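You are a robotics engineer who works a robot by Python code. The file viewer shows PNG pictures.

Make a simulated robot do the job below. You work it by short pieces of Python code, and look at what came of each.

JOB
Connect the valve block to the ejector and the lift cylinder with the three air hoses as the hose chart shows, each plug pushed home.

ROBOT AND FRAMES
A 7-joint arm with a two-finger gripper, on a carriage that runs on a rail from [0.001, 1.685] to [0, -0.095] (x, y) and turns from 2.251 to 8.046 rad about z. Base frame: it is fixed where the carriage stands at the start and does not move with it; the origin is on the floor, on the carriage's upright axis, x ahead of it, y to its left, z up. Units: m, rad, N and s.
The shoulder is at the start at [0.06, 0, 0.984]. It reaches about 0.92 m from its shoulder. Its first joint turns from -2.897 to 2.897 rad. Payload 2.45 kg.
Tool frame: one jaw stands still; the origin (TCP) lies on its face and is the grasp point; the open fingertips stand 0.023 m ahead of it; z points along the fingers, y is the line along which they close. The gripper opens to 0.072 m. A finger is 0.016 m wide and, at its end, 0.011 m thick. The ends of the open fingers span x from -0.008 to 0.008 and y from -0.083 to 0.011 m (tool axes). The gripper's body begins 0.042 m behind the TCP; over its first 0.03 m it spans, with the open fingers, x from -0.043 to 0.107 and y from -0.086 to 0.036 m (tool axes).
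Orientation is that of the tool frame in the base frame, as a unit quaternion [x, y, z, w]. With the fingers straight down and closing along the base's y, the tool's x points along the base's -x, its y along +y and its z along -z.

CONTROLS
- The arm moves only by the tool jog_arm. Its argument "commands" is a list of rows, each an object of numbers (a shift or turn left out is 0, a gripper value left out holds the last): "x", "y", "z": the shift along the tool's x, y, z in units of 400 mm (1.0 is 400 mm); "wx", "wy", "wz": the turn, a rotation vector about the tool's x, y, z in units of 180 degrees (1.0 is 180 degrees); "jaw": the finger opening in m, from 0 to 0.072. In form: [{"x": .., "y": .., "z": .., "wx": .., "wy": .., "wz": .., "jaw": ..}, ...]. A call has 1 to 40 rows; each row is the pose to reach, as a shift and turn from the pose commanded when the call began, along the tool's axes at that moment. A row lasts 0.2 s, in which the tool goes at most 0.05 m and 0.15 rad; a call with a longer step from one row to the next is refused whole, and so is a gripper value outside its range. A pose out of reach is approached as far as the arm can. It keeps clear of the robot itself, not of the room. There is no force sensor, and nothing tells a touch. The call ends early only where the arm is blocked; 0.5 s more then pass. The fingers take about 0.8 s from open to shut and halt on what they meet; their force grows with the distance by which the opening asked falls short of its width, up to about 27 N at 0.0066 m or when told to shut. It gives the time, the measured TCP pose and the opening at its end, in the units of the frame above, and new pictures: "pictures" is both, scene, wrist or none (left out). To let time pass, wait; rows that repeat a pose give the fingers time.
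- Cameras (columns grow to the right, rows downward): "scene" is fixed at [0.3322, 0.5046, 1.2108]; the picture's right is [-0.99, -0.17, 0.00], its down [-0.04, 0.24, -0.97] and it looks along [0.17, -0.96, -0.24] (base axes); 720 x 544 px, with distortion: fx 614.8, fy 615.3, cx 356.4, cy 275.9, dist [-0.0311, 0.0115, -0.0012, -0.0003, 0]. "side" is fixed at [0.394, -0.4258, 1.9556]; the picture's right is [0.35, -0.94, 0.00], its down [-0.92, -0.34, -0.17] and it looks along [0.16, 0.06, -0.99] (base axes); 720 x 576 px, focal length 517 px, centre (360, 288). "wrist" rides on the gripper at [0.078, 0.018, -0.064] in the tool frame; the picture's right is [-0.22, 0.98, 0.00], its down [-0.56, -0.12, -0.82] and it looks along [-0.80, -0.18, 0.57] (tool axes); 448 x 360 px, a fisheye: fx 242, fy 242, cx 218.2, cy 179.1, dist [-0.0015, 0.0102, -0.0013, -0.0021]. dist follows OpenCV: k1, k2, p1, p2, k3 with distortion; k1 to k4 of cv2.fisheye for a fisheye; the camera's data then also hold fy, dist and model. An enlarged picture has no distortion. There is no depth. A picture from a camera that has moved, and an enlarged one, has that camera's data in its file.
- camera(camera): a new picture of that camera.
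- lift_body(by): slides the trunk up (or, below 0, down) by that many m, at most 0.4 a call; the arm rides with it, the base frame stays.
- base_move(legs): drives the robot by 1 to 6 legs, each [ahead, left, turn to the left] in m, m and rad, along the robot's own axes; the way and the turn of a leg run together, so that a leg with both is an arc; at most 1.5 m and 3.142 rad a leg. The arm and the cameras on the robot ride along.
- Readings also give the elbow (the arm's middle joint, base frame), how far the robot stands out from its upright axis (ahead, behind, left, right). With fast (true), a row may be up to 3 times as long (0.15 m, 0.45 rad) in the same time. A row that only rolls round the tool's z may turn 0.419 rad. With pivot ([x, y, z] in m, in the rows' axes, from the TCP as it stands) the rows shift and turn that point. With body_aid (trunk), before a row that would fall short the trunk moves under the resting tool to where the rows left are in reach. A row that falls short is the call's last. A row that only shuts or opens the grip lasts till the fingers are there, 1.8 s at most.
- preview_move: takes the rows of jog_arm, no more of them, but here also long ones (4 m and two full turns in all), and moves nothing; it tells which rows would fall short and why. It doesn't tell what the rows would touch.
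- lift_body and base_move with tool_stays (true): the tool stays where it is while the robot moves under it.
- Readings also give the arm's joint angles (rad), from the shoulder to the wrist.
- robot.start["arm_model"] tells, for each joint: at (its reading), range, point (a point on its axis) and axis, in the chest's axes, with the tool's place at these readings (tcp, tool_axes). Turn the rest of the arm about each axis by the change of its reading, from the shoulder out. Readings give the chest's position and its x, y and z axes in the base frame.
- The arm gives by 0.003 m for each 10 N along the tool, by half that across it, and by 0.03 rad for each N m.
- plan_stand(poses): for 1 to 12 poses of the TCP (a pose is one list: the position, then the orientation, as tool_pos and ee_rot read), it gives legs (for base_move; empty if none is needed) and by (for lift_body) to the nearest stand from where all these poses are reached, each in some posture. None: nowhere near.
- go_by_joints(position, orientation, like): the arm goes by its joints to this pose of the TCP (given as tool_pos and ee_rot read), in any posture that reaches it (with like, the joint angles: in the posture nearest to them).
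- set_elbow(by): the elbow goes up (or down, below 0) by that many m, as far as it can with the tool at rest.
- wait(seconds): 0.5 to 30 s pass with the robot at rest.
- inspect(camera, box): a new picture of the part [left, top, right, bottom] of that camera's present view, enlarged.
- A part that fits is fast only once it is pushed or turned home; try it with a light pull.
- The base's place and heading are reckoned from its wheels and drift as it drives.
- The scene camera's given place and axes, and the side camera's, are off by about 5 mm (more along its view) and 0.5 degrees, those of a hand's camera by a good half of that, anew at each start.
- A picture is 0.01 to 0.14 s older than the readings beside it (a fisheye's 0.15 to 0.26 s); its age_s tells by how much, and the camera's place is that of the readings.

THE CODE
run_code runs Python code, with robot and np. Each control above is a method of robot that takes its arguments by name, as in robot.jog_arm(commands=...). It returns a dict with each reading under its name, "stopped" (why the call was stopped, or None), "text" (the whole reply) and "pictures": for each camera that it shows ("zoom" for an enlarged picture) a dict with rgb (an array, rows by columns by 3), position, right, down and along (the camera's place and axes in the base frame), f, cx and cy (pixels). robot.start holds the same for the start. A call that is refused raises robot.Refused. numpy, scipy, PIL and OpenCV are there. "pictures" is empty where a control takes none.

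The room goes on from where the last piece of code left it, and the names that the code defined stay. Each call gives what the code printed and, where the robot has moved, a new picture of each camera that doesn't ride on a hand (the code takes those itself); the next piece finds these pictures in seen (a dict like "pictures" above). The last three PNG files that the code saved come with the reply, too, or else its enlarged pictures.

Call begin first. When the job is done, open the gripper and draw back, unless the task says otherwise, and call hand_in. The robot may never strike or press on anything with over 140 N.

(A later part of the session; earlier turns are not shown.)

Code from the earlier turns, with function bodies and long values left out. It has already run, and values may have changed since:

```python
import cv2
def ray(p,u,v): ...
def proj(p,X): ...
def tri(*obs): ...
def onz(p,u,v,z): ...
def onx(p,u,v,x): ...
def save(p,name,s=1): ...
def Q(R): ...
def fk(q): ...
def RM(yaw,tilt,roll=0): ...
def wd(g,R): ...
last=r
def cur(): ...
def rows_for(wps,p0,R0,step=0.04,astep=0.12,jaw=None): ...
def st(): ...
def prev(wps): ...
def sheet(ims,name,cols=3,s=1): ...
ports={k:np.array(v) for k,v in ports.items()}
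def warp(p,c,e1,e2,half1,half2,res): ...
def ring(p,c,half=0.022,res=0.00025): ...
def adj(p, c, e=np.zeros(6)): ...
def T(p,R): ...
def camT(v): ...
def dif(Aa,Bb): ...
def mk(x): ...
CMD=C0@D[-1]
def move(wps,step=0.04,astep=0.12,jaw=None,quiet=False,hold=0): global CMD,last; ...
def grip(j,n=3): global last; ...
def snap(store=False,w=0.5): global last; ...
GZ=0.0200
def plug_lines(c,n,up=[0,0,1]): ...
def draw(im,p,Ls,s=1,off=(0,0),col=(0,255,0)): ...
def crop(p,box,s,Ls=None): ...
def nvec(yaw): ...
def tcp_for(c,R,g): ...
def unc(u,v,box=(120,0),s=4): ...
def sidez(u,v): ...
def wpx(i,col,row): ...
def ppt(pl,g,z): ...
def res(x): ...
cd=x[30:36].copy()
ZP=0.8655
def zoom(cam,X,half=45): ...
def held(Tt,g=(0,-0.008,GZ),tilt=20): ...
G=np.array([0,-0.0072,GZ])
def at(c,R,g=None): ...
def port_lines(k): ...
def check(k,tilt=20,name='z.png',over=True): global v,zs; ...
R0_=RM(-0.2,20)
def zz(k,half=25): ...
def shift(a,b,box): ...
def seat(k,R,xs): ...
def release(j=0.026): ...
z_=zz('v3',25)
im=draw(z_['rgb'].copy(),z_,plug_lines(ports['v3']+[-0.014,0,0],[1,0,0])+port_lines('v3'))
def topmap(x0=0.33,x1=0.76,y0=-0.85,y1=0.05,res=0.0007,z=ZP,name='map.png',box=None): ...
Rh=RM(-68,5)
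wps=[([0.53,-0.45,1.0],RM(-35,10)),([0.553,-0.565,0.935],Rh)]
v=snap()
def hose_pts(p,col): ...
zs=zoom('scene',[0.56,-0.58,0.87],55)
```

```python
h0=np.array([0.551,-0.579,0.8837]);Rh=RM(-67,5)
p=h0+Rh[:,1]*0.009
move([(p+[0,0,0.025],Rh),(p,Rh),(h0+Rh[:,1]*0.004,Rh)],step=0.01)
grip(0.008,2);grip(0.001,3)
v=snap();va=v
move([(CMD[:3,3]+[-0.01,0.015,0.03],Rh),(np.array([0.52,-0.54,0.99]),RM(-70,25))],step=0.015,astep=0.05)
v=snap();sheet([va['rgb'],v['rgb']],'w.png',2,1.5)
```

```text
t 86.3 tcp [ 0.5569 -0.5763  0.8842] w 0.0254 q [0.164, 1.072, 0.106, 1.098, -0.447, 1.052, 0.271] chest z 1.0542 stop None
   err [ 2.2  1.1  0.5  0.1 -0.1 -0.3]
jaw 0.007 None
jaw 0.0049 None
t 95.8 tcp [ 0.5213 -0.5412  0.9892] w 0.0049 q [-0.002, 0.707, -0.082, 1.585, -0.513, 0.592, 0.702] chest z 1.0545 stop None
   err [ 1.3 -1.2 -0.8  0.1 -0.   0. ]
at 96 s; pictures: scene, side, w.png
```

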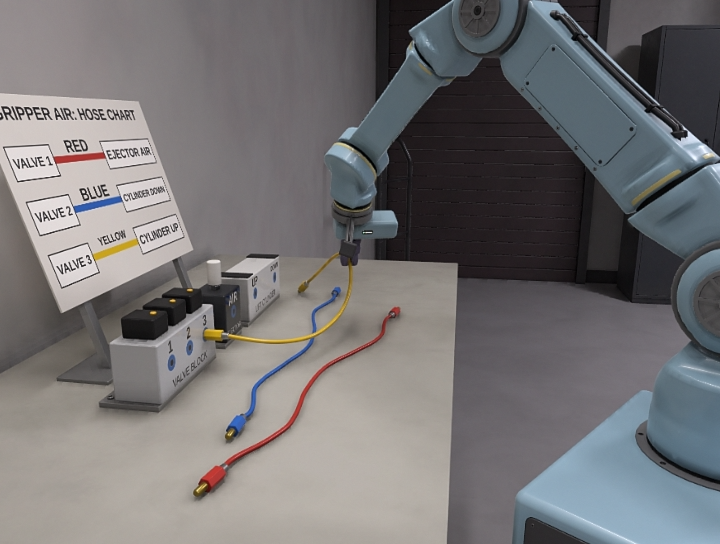

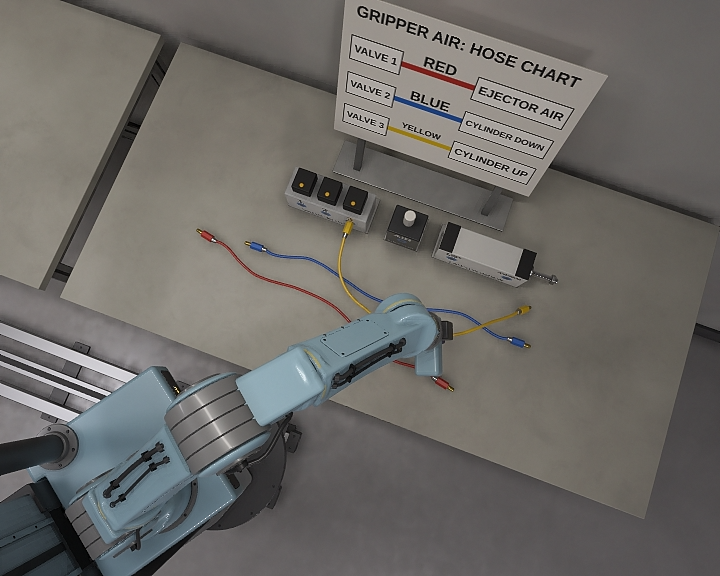

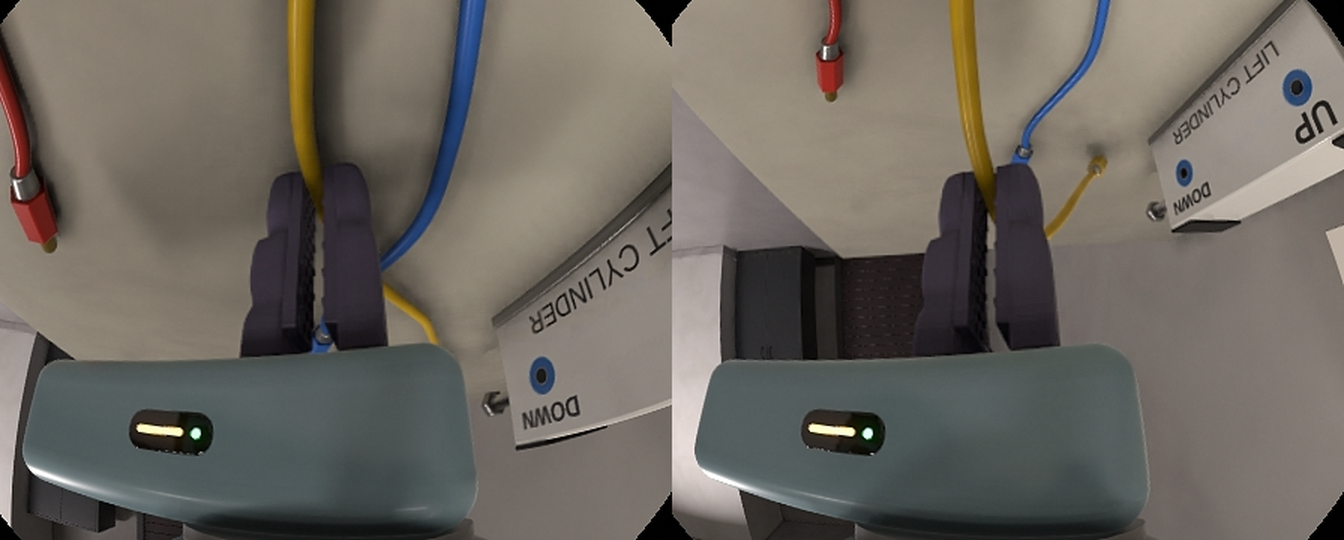

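```python
move([(np.array([0.51,-0.52,1.025]),RM(-72,25)),(np.array([0.44,-0.485,1.025]),RM(-88,25))],step=0.01,astep=0.04)
v=snap();save(v,'w.png',1.5)
```

```text
t 99.4 tcp [ 0.4404 -0.4851  1.0232] w 0.0049 q [-0.199, 0.51, -0.302, 1.876, -0.541, 0.607, 1.045] chest z 1.0545 stop None
   err [ 0.4 -0.1 -1.8  0.  -0.1 -0.1]
at 100 s; pictures: scene, side, w.png
```

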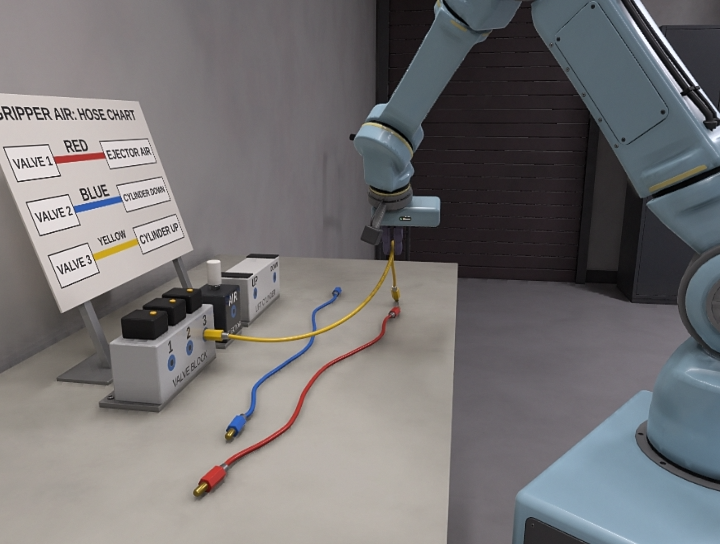

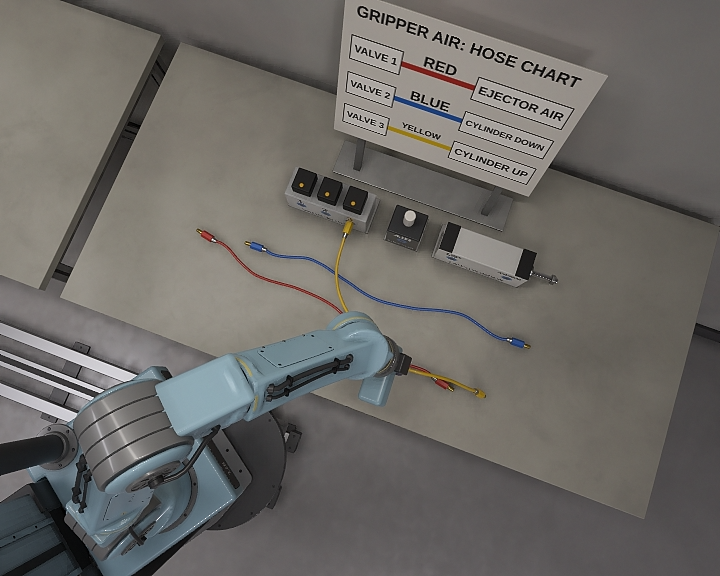

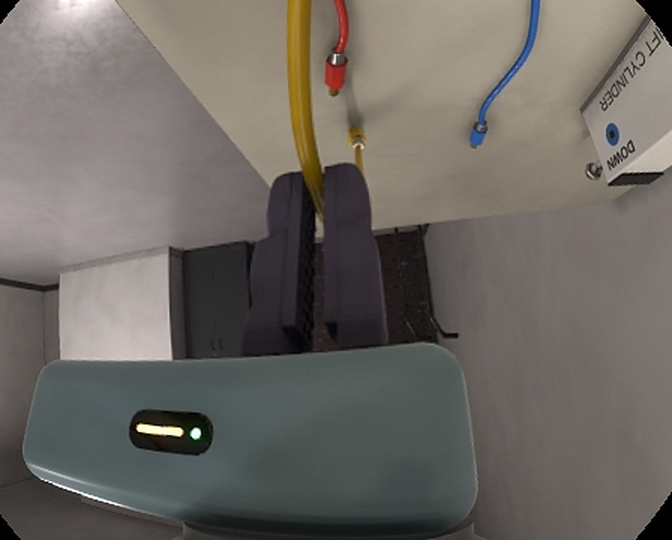

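```python
move([(np.array([0.455,-0.49,1.02]),RM(-78,25)),(np.array([0.455,-0.48,0.95]),RM(-78,15)),(np.array([0.455,-0.475,0.902]),RM(-78,5))],step=0.01,astep=0.04)
p1=topmap(name='map0.png')
grip(0.012,2);grip(0.03,2)
move([(np.array([0.458,-0.475,0.98]),RM(-78,5))],step=0.02)
v=snap();save(v,'w.png',1.5)
```

```text
t 103.9 tcp [ 0.4546 -0.4744  0.9023] w 0.0049 q [0.138, 0.749, 0.073, 1.782, -0.367, 0.644, 0.677] chest z 1.0544 stop None
   err [-0.4  0.6  0.3 -0.1  0.2 -0.1]
jaw 0.0121 None
jaw 0.0301 None
t 107.0 tcp [ 0.4573 -0.4733  0.9792] w 0.0301 q [0.145, 0.623, 0.087, 1.731, -0.384, 0.848, 0.581] chest z 1.0543 stop None
   err [-0.7  1.7 -0.8 -0.1  0.2  0.1]
at 107 s; pictures: scene, side, map0.png, w.png
```

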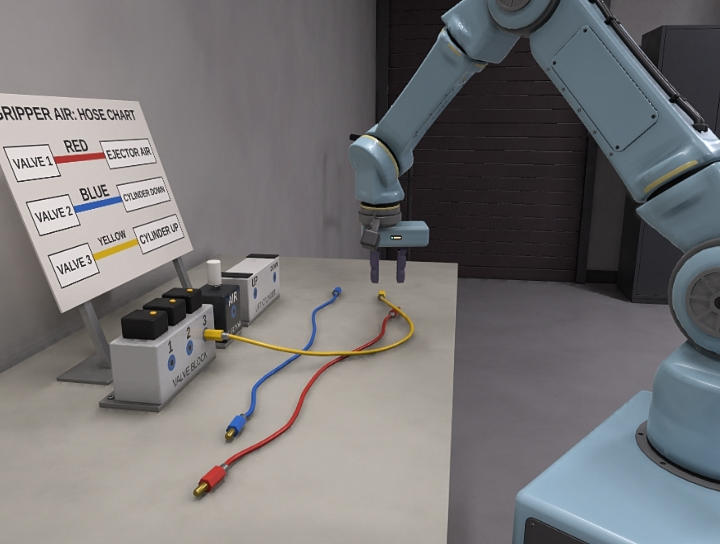

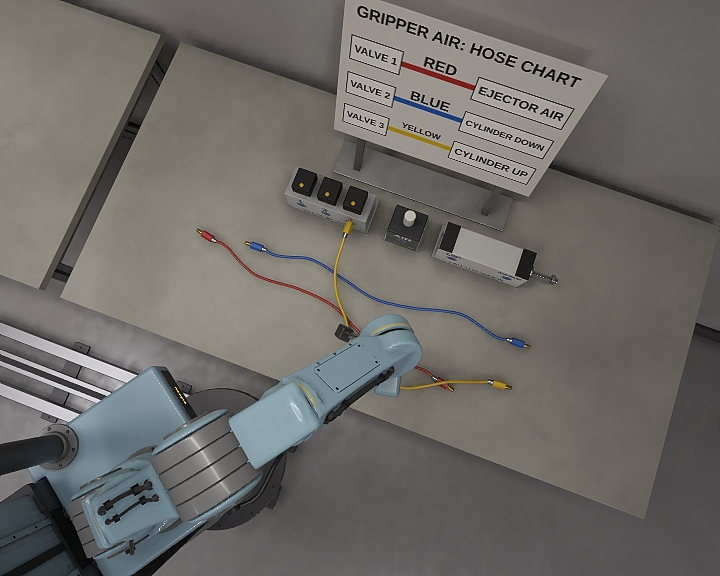

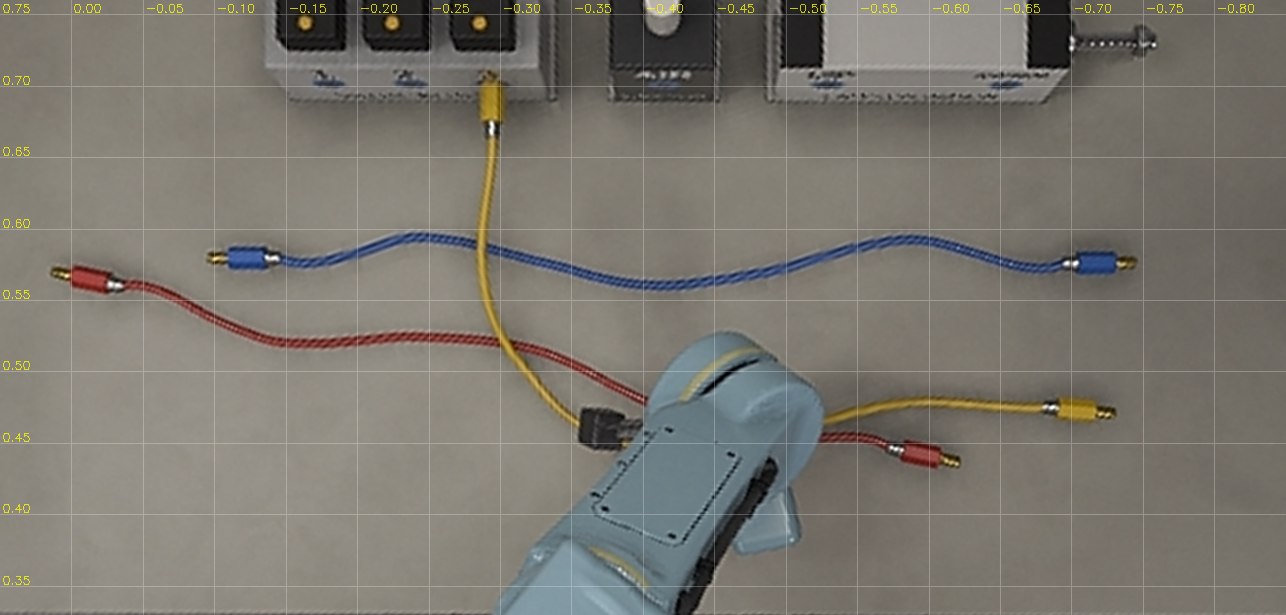

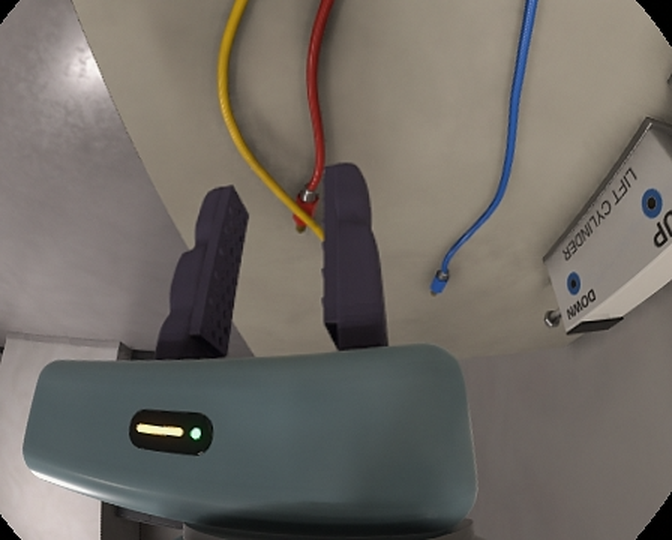

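```python
def find_plug(cg,col,half=30,show='s.png'):
    # plug on the table from the side camera: body centre and axis
    p=zoom('side',cg,half);res=0.0002;H=0.04
    im=warp(p,[cg[0],cg[1],ZP],[0,-1,0],[-1,0,0],H,H,res)
    m=hose_pts({'rgb':im},col).astype(np.uint8)
    m=cv2.morphologyEx(m,cv2.MORPH_CLOSE,np.ones((5,5),np.uint8))
    m=cv2.morphologyEx(m,cv2.MORPH_OPEN,cv2.getStructuringElement(cv2.MORPH_ELLIPSE,(51,51)))
    cs_,_=cv2.findContours(m,cv2.RETR_EXTERNAL,cv2.CHAIN_APPROX_NONE);cc=max(cs_,key=cv2.contourArea)
    (u,w),(a,b),an=cv2.minAreaRect(cc)
    if a<b: an+=90;a,b=b,a
    d=np.array([-np.sin(np.radians(an)),-np.cos(np.radians(an))])
    c=np.array([cg[0]+H-w*res,cg[1]+H-u*res,ZP]);yaw=np.degrees(np.arctan2(d[1],d[0]))
    print('side: centre',c,'yaw',round(yaw,1),'or',round((yaw+360)%360-180,1),'size',round(a*res*1000,1),round(b*res*1000,1))
    return c,yaw,p
def plug_lines(c,n,up=[0,0,1]):
    c=np.array(c,float);n=np.array(n,float);n/=np.linalg.norm(n);s=np.cross(up,n);s/=np.linalg.norm(s);u=np.cross(n,s)
    def circ(a,r,k): return [c+a*n+r*(np.cos(t)*s+np.sin(t)*u) for t in np.linspace(0,2*np.pi,k+1)]
    return [circ(-0.013,0.008,6),circ(0.013,0.008,6),circ(0.026,0.004,12),[c-0.024*n,c+0.028*n]]
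c,yaw,p=find_plug([0.475,-0.70,ZP],'y')
if yaw>0: yaw-=180
save(draw(p['rgb'].copy(),p,plug_lines(c,nvec(yaw))),'s.png')
R=RM(yaw,20)
wps=[(tcp_for(c+[0,0,0.09],R,[0,-0.012,GZ]),R),(tcp_for(c+[0,0,0.03],R,[0,-0.012,GZ]),R)]
prev(wps);move(wps,step=0.03)
v=snap();print(dif(v['T'],CMD))
save(crop(v,[120,0,320,180],4,plug_lines(c,nvec(yaw))),'w.png')
zs=zoom('scene',c+[0,0,0.015],40);save(draw(zs['rgb'].copy(),zs,plug_lines(c,nvec(yaw))),'z.png')
```

```text
side: centre [ 0.4801 -0.7088  0.8655] yaw 93.6 or -86.4 size 27.2 15.7
every row is in reach
t 110.6 tcp [ 0.4923 -0.7019  0.9162] w 0.0301 q [0.243, 1.073, -0.044, 1.016, -0.483, 0.913, 0.555] chest z 1.055 stop None
   err [ 0.7 -0.7  1.9 -0.   0.1  0. ]
[ 1.1422 -2.7573  2.2901 -0.1971 -0.0158  0.1319]
at 111 s; pictures: scene, side, s.png, w.png, z.png
```

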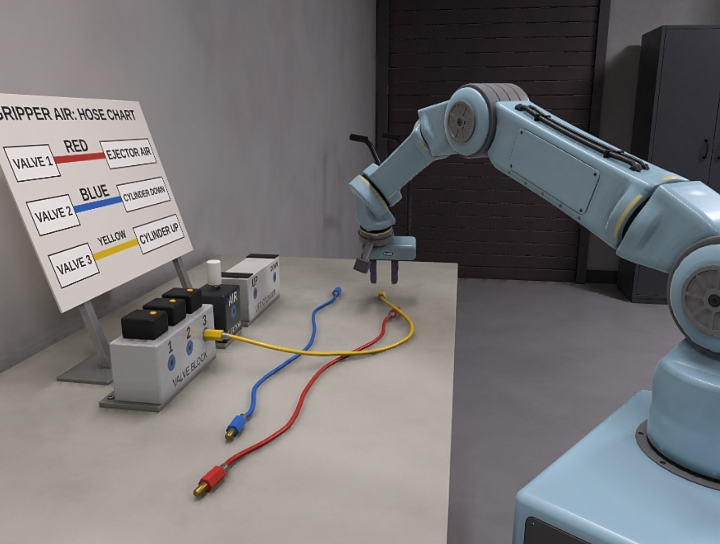

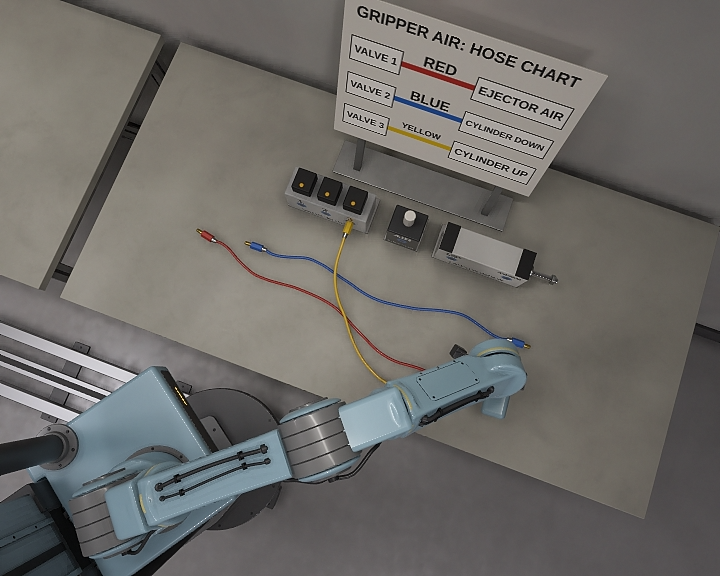

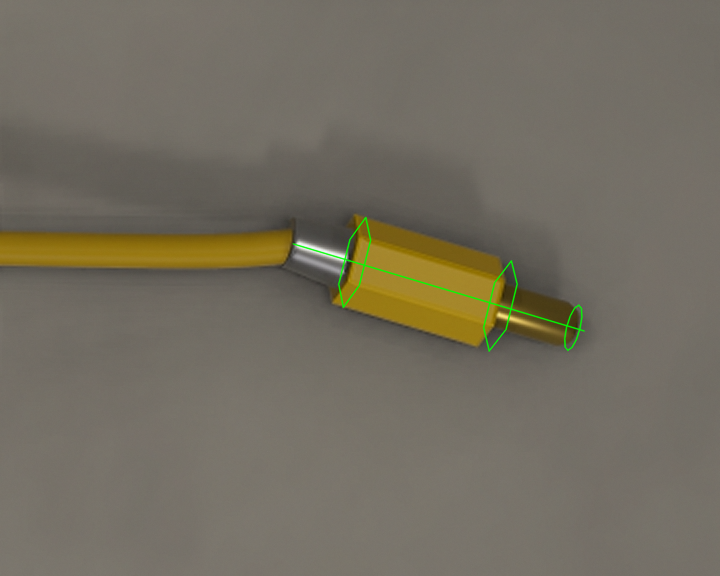

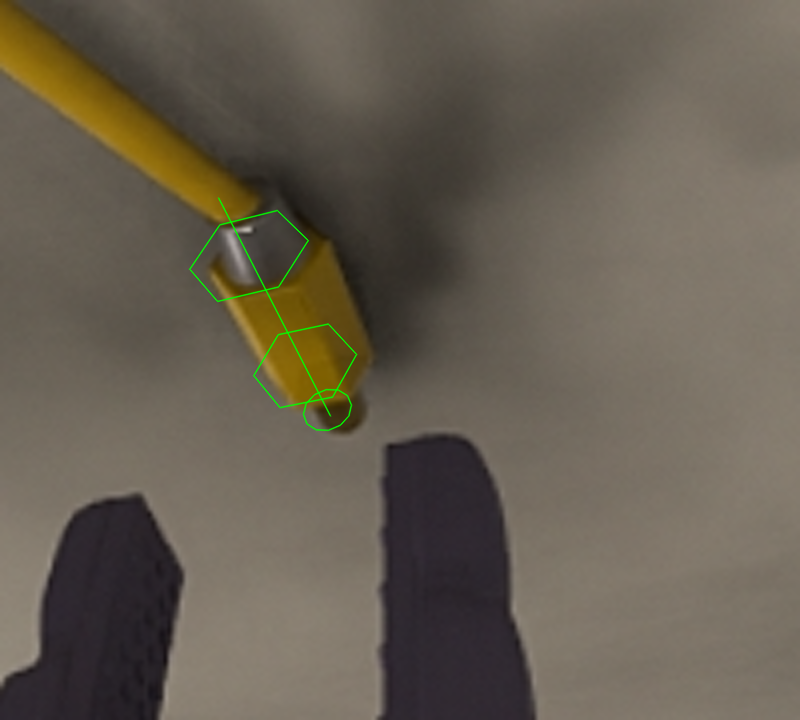

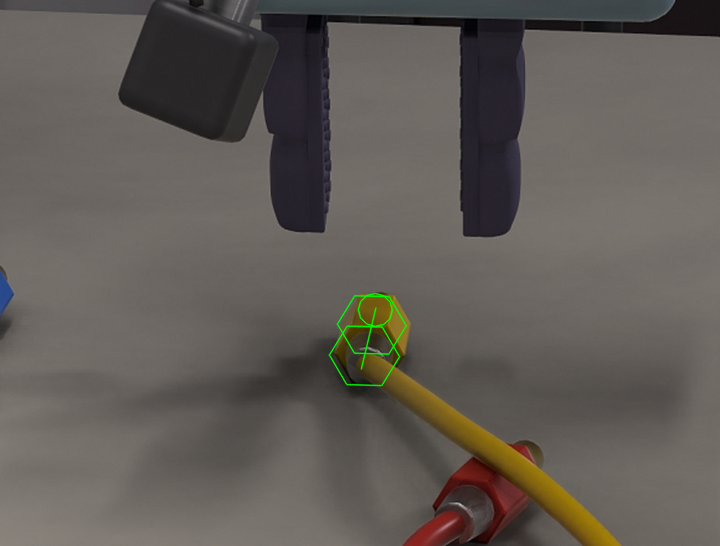

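```python
from scipy.optimize import minimize
def fit_table(v,c,yaw,col,S=4):
    u,w=proj(v,c);box=[max(0,int(u)-45),max(0,int(w)-50),int(u)+45,int(w)+45]
    im=crop(v,box,S);m=hose_pts({'rgb':im},col).astype(np.float32)
    def px(X): return (proj(v,np.array(X))-box[:2]+0.5)*S-0.5
    def poly(X,hull=True):
        o=np.zeros(m.shape,np.uint8);q=np.round(px(X)*16).astype(np.int32)
        cv2.fillConvexPoly(o,cv2.convexHull(q),255,cv2.LINE_AA,4);return o.astype(np.float32)/255
    def parts(x):
        n=nvec(yaw+x[2]);s=np.cross([0,0,1],n);cc=c+(n*x[0]+s*x[1])/1000
        def circ(a,r,k): return [cc+a*n+r*(np.cos(t)*s+np.sin(t)*np.array([0,0,1])) for t in np.linspace(0,2*np.pi,k+1)]
        return cc,circ
    def ign(x):
        cc,circ=parts(x)
        a=poly(circ(-0.013,0.0072,12)+circ(-0.03,0.0075,12)+circ(-0.07,0.025,12));b=poly(circ(0.020,0.0046,12)+circ(0.028,0.0046,12))
        return 1-np.maximum(a,b)
    x=np.zeros(3)
    for it in range(3):
        wgt=ign(x)
        def cost(x):
            cc,circ=parts(x);return float((np.abs(poly(circ(-0.013,0.008,6)+circ(0.013,0.008,6))-m)*wgt).sum())+2*x[2]**2
        x=minimize(cost,x,method='Nelder-Mead',options=dict(initial_simplex=x+np.r_[np.zeros((1,3)),np.eye(3)*[2,2,2]],xatol=0.05,fatol=1)).x
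    cc,_=parts(x);print('fit along,left,yaw',x.round(2),cc)
    return cc,yaw+x[2]
def ovl(v,c,yaw,name='w.png'): save(crop(v,[120,0,320,180],4,plug_lines(c,nvec(yaw))),name)
c,yaw=fit_table(v,c,yaw,'y');R=RM(yaw,20)
move([(tcp_for(c+[0,0,0.012],R,[0,-0.013,GZ]),R)],step=0.006)
v=snap();print(dif(v['T'],CMD));c,yaw=fit_table(v,c,yaw,'y');ovl(v,c,yaw)
print('plug in tool',(np.linalg.inv(v['T'])@np.r_[c,1])[:3]*1000)
zs=zoom('scene',c+[0,0,0.01],30);save(zs,'z.png')
```

```text
fit along,left,yaw [ 0.35  2.31 -0.06] [ 0.4824 -0.709   0.8655]
t 112.2 tcp [ 0.4953 -0.7023  0.8965] w 0.0301 q [0.236, 1.107, -0.049, 1.009, -0.476, 0.883, 0.574] chest z 1.055 stop None
   err [ 0.3 -0.9  0.2 -0.   0.1  0.1]
[ 0.0726 -1.1576  0.7534 -0.1099  0.0434  0.2464]
fit along,left,yaw [ 0.12 -1.66 -0.21] [ 0.4807 -0.7092  0.8655]
plug in tool [  5.4669 -14.6606  31.6071]
at 113 s; pictures: scene, side, w.png, z.png
```

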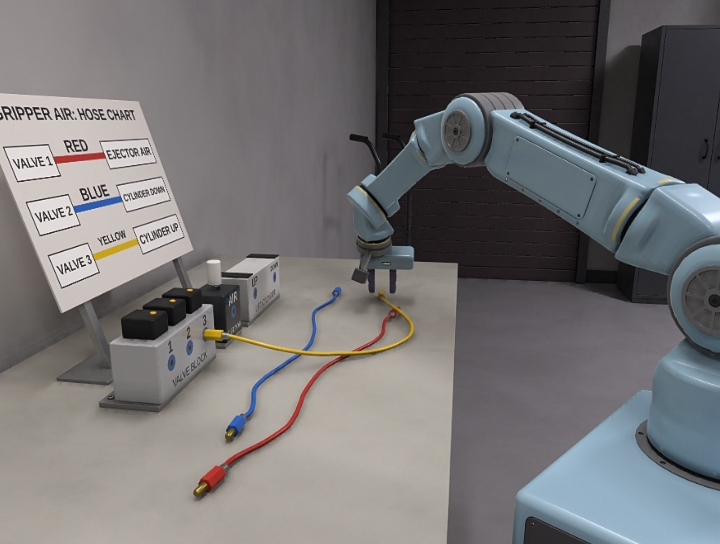

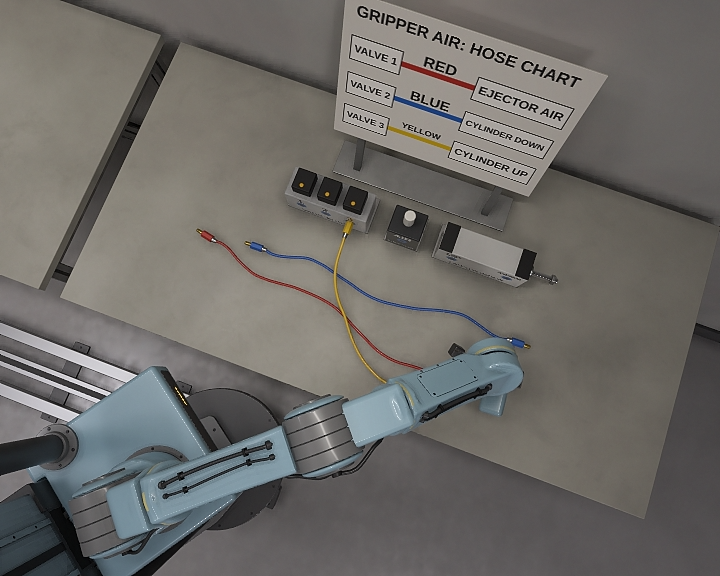

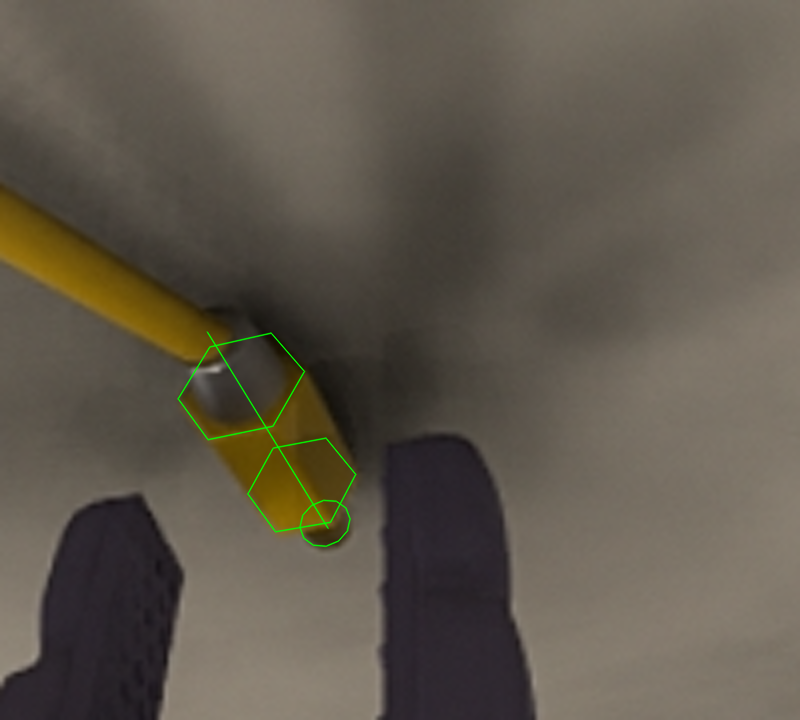

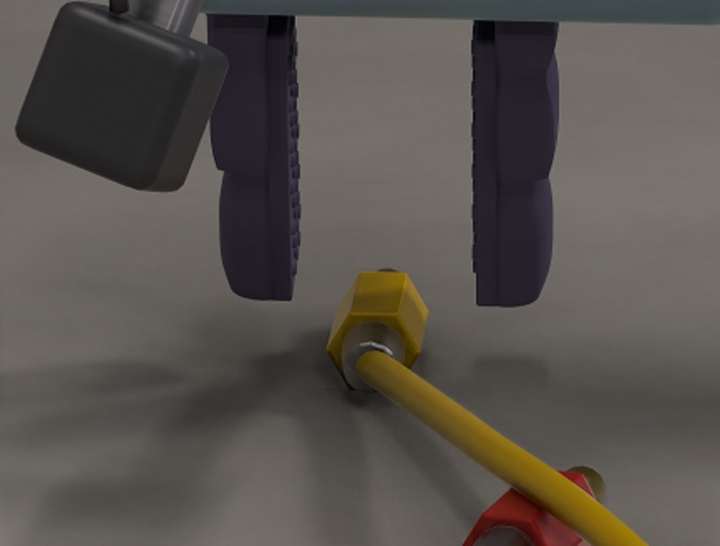

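```python
def take(v,c,yaw,tilt=20,lift=0.03,back=0.0005):
    bias=v['T'][:3,3]-CMD[:3,3];bias[2]=0.5*bias[2]
    R=RM(yaw,tilt);cc=c-bias-nvec(yaw)*back
    move([(tcp_for(cc+[0,0,0.001],R,[0,-0.012,GZ]),R),(tcp_for(cc+[0,0,0.0001],R,[0,-0.0082,GZ]),R)],step=0.005)
    grip(0.018,2);grip(0.0,3)
    move([(CMD[:3,3]+[0,0,lift],R)],step=0.015)
    q=snap();sheet([crop(q,[140,40,280,180],4),crop(q,[140,40,280,180],4,plug_lines(*held(q['T'],G,tilt)))],'w.png',2)
    return q
v=take(v,c,yaw)
```

```text
t 113.8 tcp [ 0.4887 -0.6999  0.8851] w 0.0301 q [0.237, 1.112, -0.054, 1.042, -0.469, 0.841, 0.6] chest z 1.055 stop None
   err [ 0.3  0.4  1.1 -0.2 -0.1 -0.2]
jaw 0.0182 None
jaw 0.0142 None
t 116.9 tcp [ 0.4892 -0.6986  0.9145] w 0.0 q [0.237, 1.066, -0.054, 1.042, -0.473, 0.892, 0.569] chest z 1.055 stop None
   err [ 0.8  1.7  0.5 -0.2 -0.1 -0. ]
at 117 s; pictures: scene, side, w.png
```

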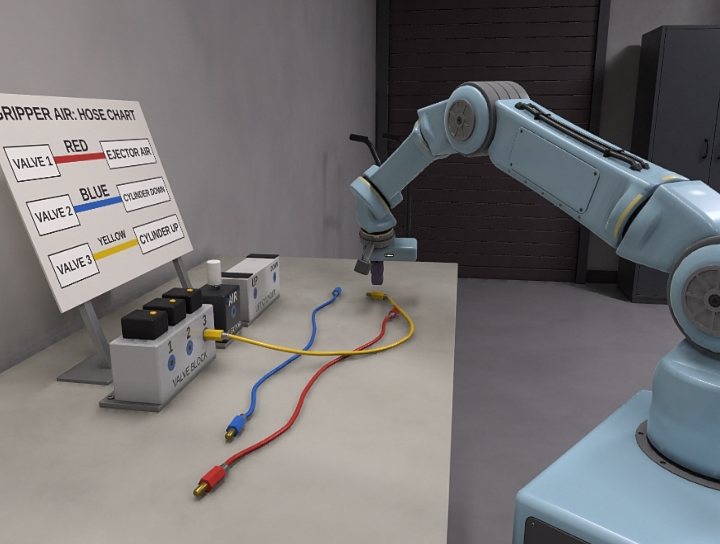

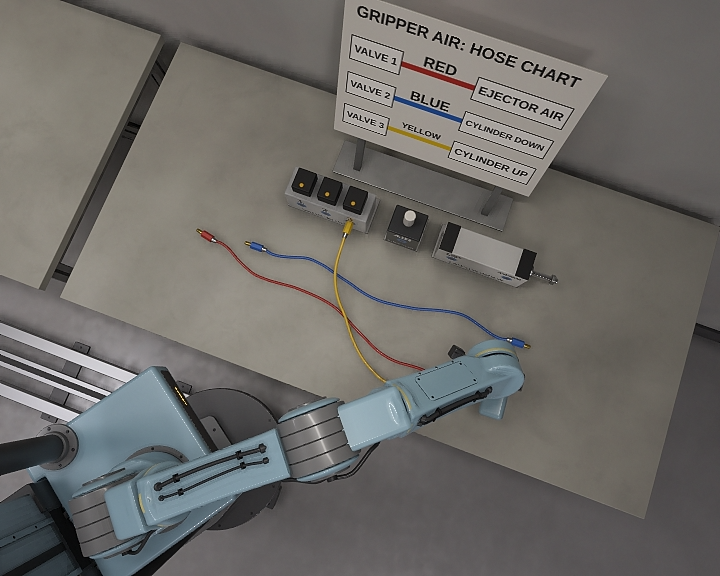

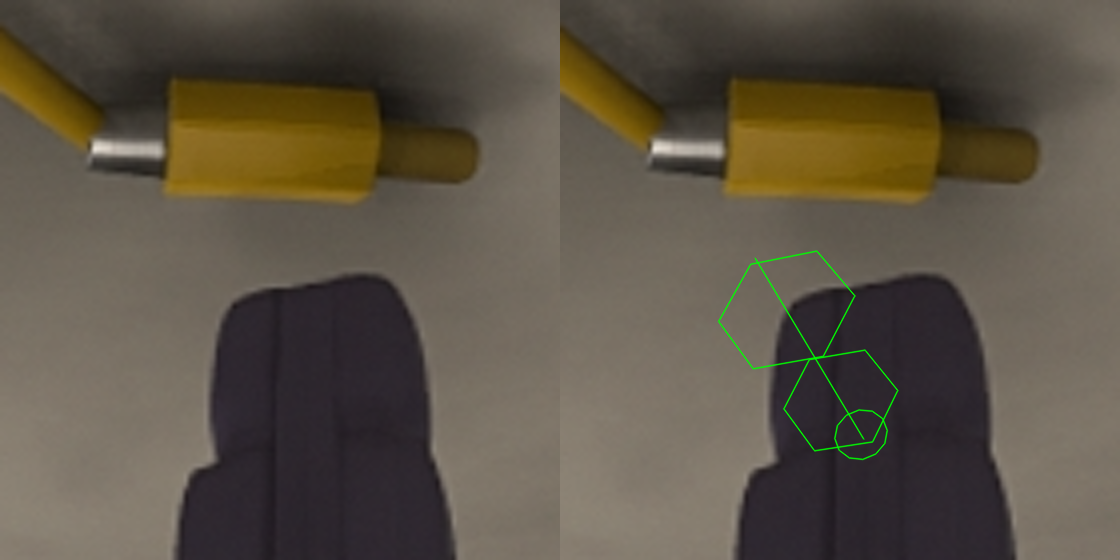

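```python
a=onz(v,*unc(165,140,(140,40)),ZP);b=onz(v,*unc(380,148,(140,40)),ZP)
c=(a+b)/2;yaw=np.degrees(np.arctan2(*(b-a)[1::-1]));print(c,yaw)
c,yaw=fit_table(v,c,yaw,'y');print(yaw)
ovl(v,c,yaw,'w0.png')
grip(0.03,2)
GZ=0.0183;TL=15
R=RM(yaw,TL)
wps=[(CMD[:3,3]+[0,0,0.02],None),(tcp_for(c+[0,0,0.04],R,[0,-0.013,GZ]),R),(tcp_for(c+[0,0,0.014],R,[0,-0.013,GZ]),R)]
prev(wps)
```

```text
[ 0.4874 -0.7036  0.8655] -18.08572593232476
fit along,left,yaw [-0.57  0.11 -1.47] [ 0.4869 -0.7033  0.8655]
-19.552585624930252
jaw 0.0299 None
every row is in reach
at 118 s; pictures: scene, side, w0.png
```

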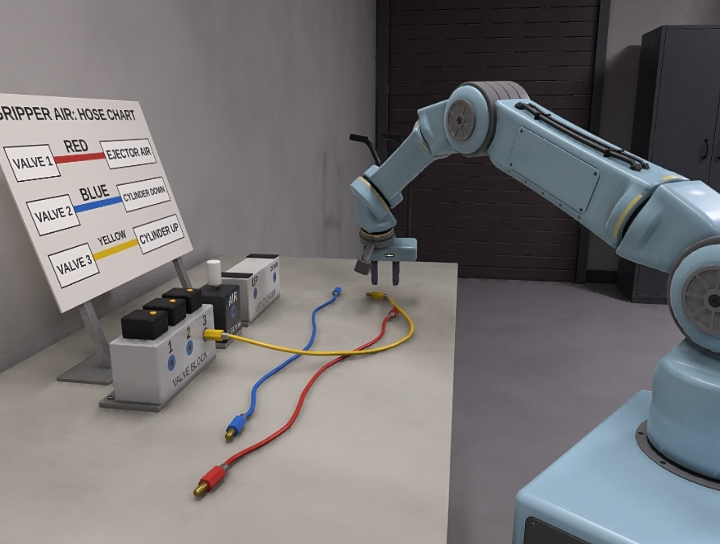

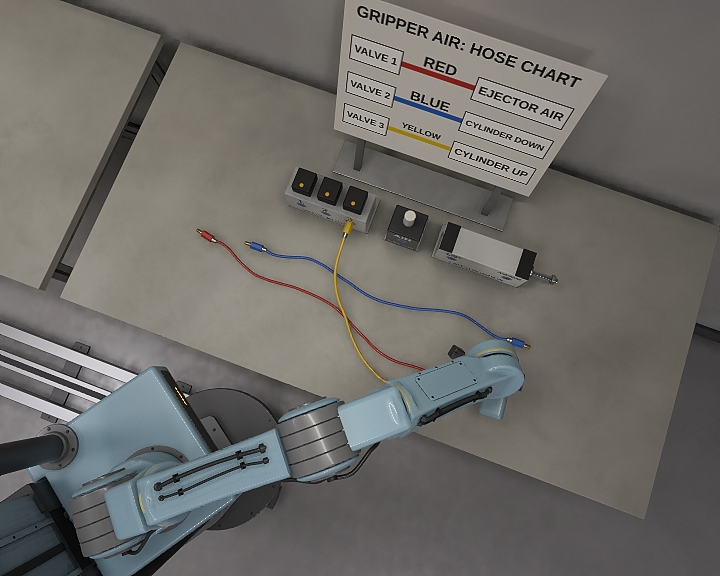

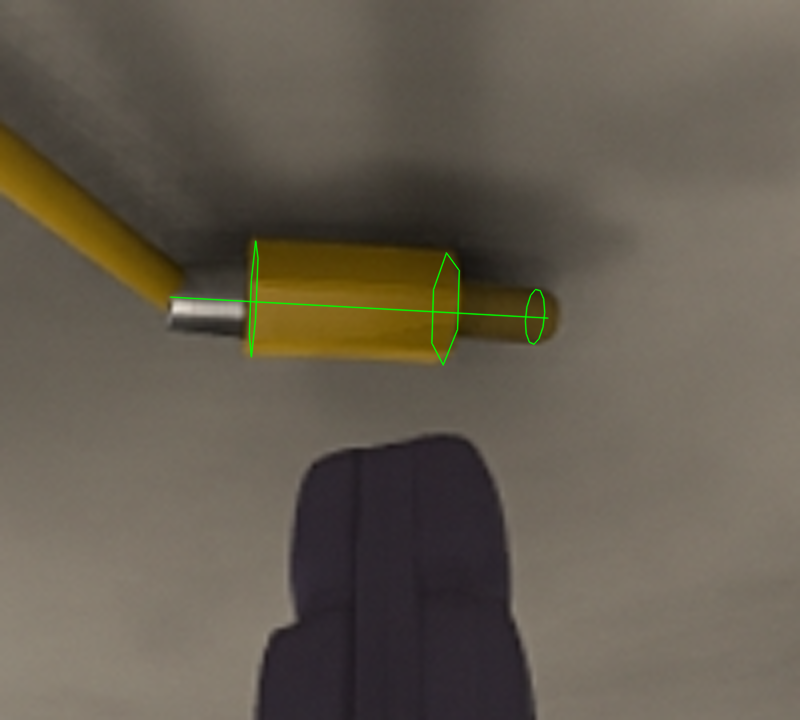

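```python
move(wps,step=0.02,astep=0.1)
v=snap();print(dif(v['T'],CMD));c,yaw=fit_table(v,c,yaw,'y');ovl(v,c,yaw);print(yaw)
print('plug in tool',(np.linalg.inv(v['T'])@np.r_[c,1])[:3]*1000)
def finger_lines(Tt,j):
    return [[(Tt@np.r_[g,1])[:3] for g in ([-0.008,y_,0.0],[-0.008,y_,0.023],[0.008,y_,0.023],[0.008,y_,0.0])] for y_ in (0.0007,-j-0.0007)]
zs=zoom('scene',c+[0,0,0.01],30);sheet([zs['rgb'],draw(zs['rgb'].copy(),zs,plug_lines(c,nvec(yaw))+finger_lines(v['T'],0.03))],'z.png',2)
```

```text
t 122.0 tcp [ 0.4867 -0.6903  0.896 ] w 0.0299 q [0.534, 1.127, 0.442, 1.028, -0.588, 0.967, -0.698] chest z 1.0533 stop None
   err [-0.1 -0.9 -1.2 -0.3 -0.2  0.1]
[ 0.353  -1.4953 -1.173  -0.2225 -0.1524  0.0142]
fit along,left,yaw [-2.2   1.74 -1.92] [ 0.4855 -0.7008  0.8655]
-21.47125534117842
plug in tool [ 6.3161 -9.8081 29.922 ]
at 123 s; pictures: scene, side, w.png, z.png
```

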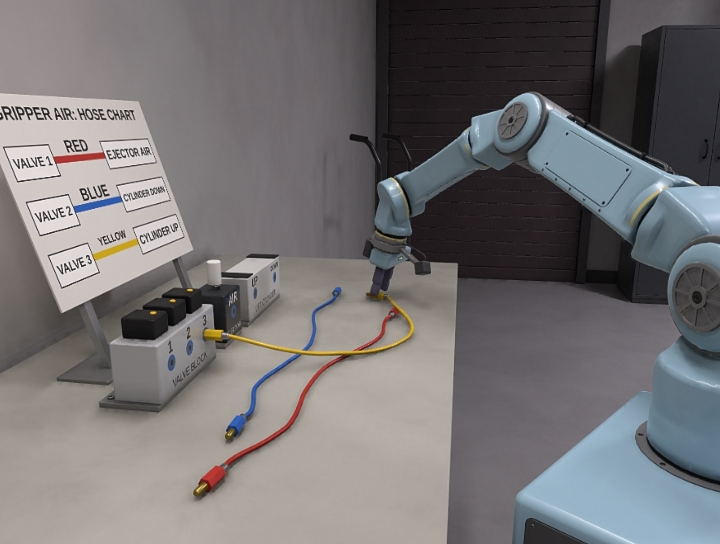

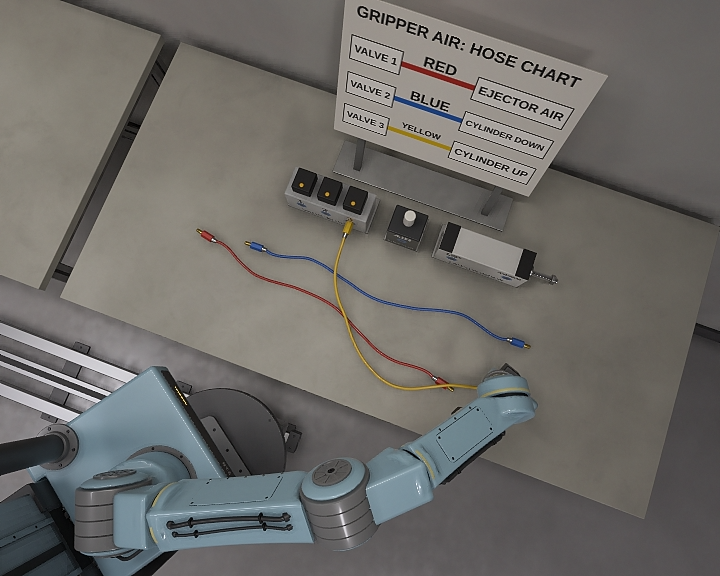

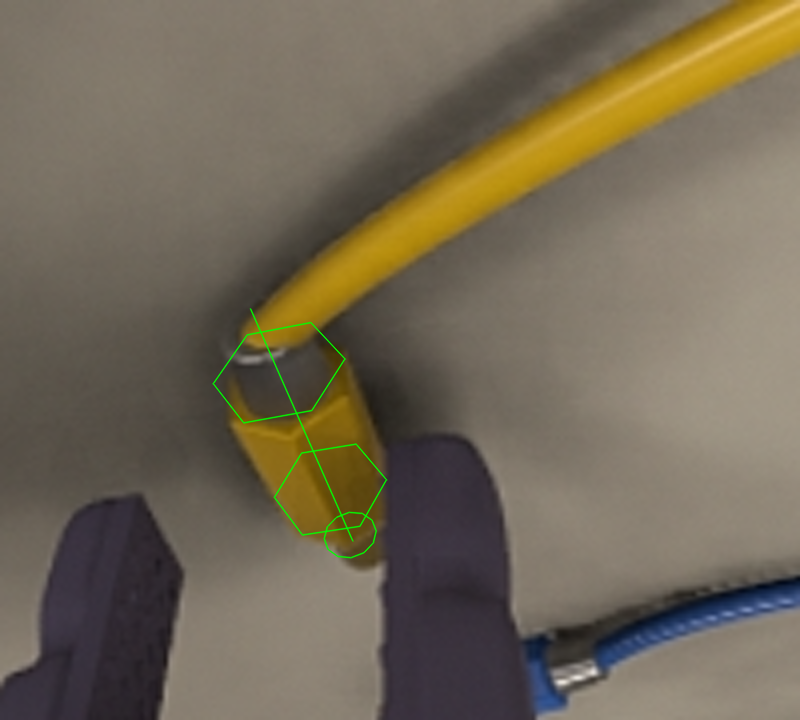

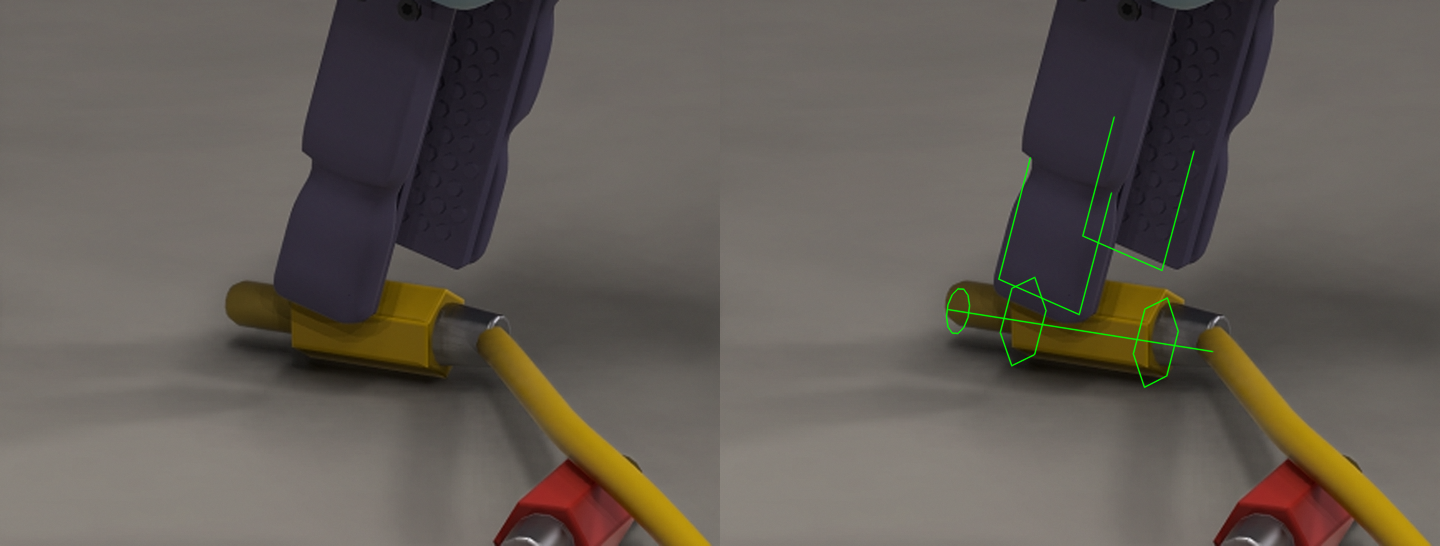

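```python
yaw=-18.5;c=np.array([0.4865,-0.7012,ZP])
def descend(c,yaw,tilt,bias=np.zeros(3),y1=-0.0078):
    R=RM(yaw,tilt);cc=c-bias
    move([(tcp_for(cc+[0,0,0.012],R,[0,-0.013,GZ]),R),(tcp_for(cc+[0,0,0.001],R,[0,-0.013,GZ]),R),(tcp_for(cc,R,[0,y1,GZ]),R)],step=0.005)
    return R
def wpic(q,tilt,name='w.png'): sheet([crop(q,[140,40,280,180],4),crop(q,[140,40,280,180],4,plug_lines(*held(q['T'],G,tilt)))],name,2)
R=descend(c,yaw,TL,np.array([0.0002,-0.0012,-0.0003]),-0.0075)
grip(0.016,2);grip(0.0,3)
G=np.array([0,-0.0066,0.0174])
v=snap();print(dif(v['T'],CMD));wpic(v,TL)
zs=zoom('scene',c+[0,0,0.01],30);save(zs,'z.png')
```

```text
t 124.1 tcp [ 0.4838 -0.6903  0.8856] w 0.0299 q [0.541, 1.147, 0.445, 1.028, -0.586, 0.949, -0.714] chest z 1.0534 stop None
   err [-0.4  1.1  2.1 -0.3 -0.1  0. ]
jaw 0.0156 None
jaw 0.0131 None
[ 0.3457 -0.7955 -0.0001 -0.2055 -0.1455 -0.0396]
at 127 s; pictures: scene, side, w.png, z.png
```

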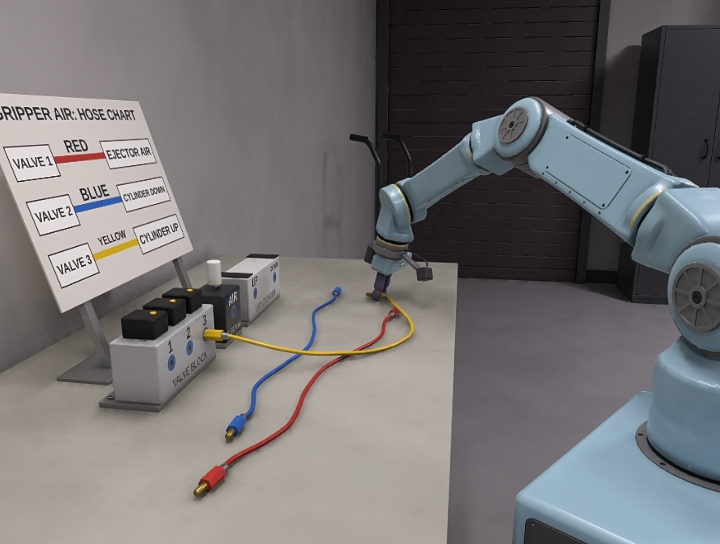

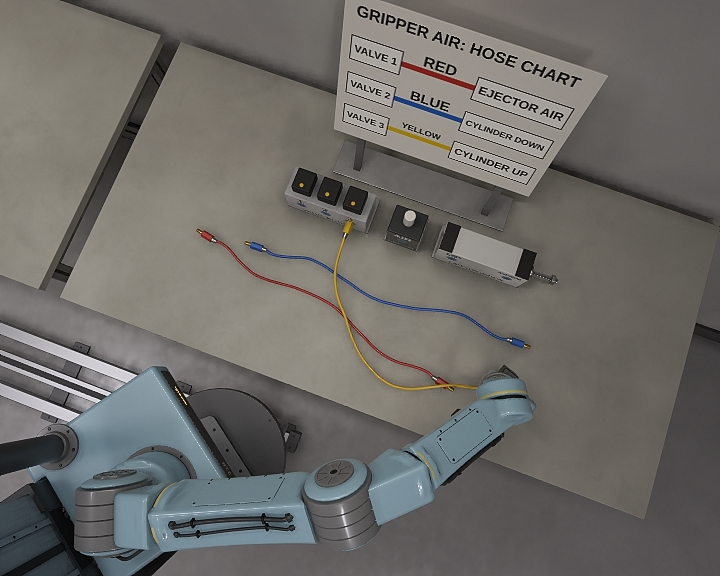

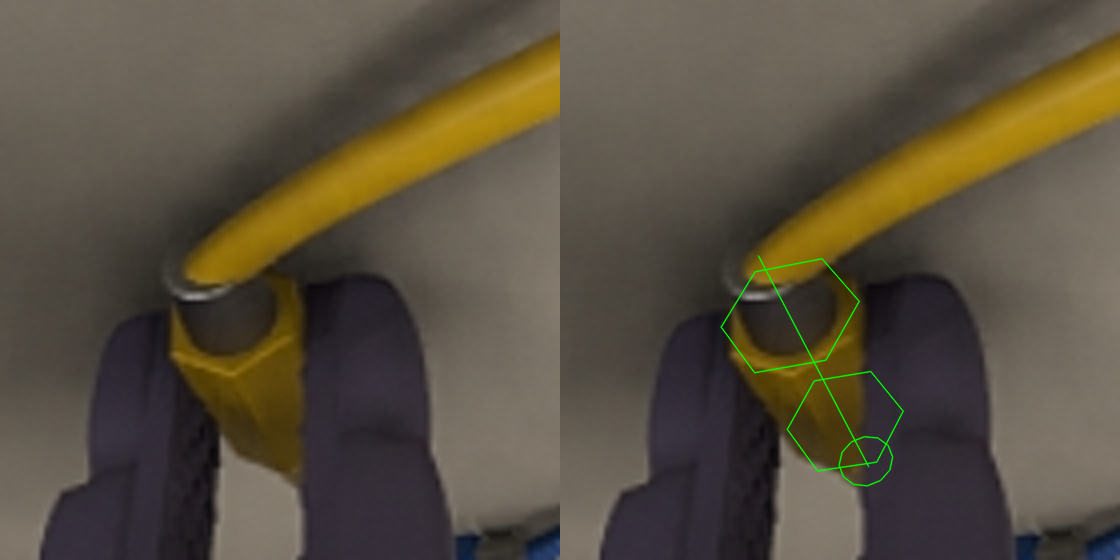

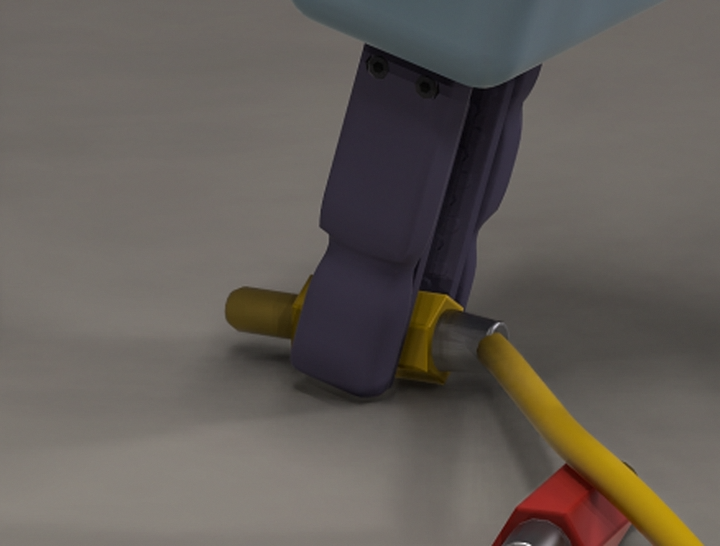

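```python
move([(CMD[:3,3]+[0,0,0.04],R)],step=0.01)
assert last['gripper_width']>0.01
R0_=RM(-0.2,TL,-15)
wps=[at([0.52,-0.68,0.95],RM(-15,TL,-5)),at([0.58,-0.61,0.95],RM(-5,TL,-15)),at([0.62,-0.5256,0.925],R0_)]
prev(wps);move(wps,step=0.015,astep=0.06)
check('up',TL)
```

```text
t 128.4 tcp [ 0.4838 -0.693   0.9237] w 0.0131 q [0.541, 1.091, 0.447, 1.016, -0.585, 1.025, -0.745] chest z 1.0533 stop None
   err [-0.4 -1.6  0.2 -0.3 -0.1  0. ]
every row is in reach
t 132.3 tcp [ 0.6182 -0.5134  0.9425] w 0.0131 q [0.155, 0.927, 0.328, 1.319, -0.766, 0.721, -0.393] chest z 1.0553 stop None
   err [ 2.7  1.5  3.  -0.3 -0.  -0.3]
tip-port mm [-38.1  -0.4  13.8] n [ 1.    -0.008 -0.001] vs cmd [ 1.5 -0.1  1.  -0.2  0.  -0.2]
  ring air [ 0.  -0.6 -0.5]
  ring down [ 0.  -0.5 -0.3]
at 133 s; pictures: scene, side, z.png, w.png
```

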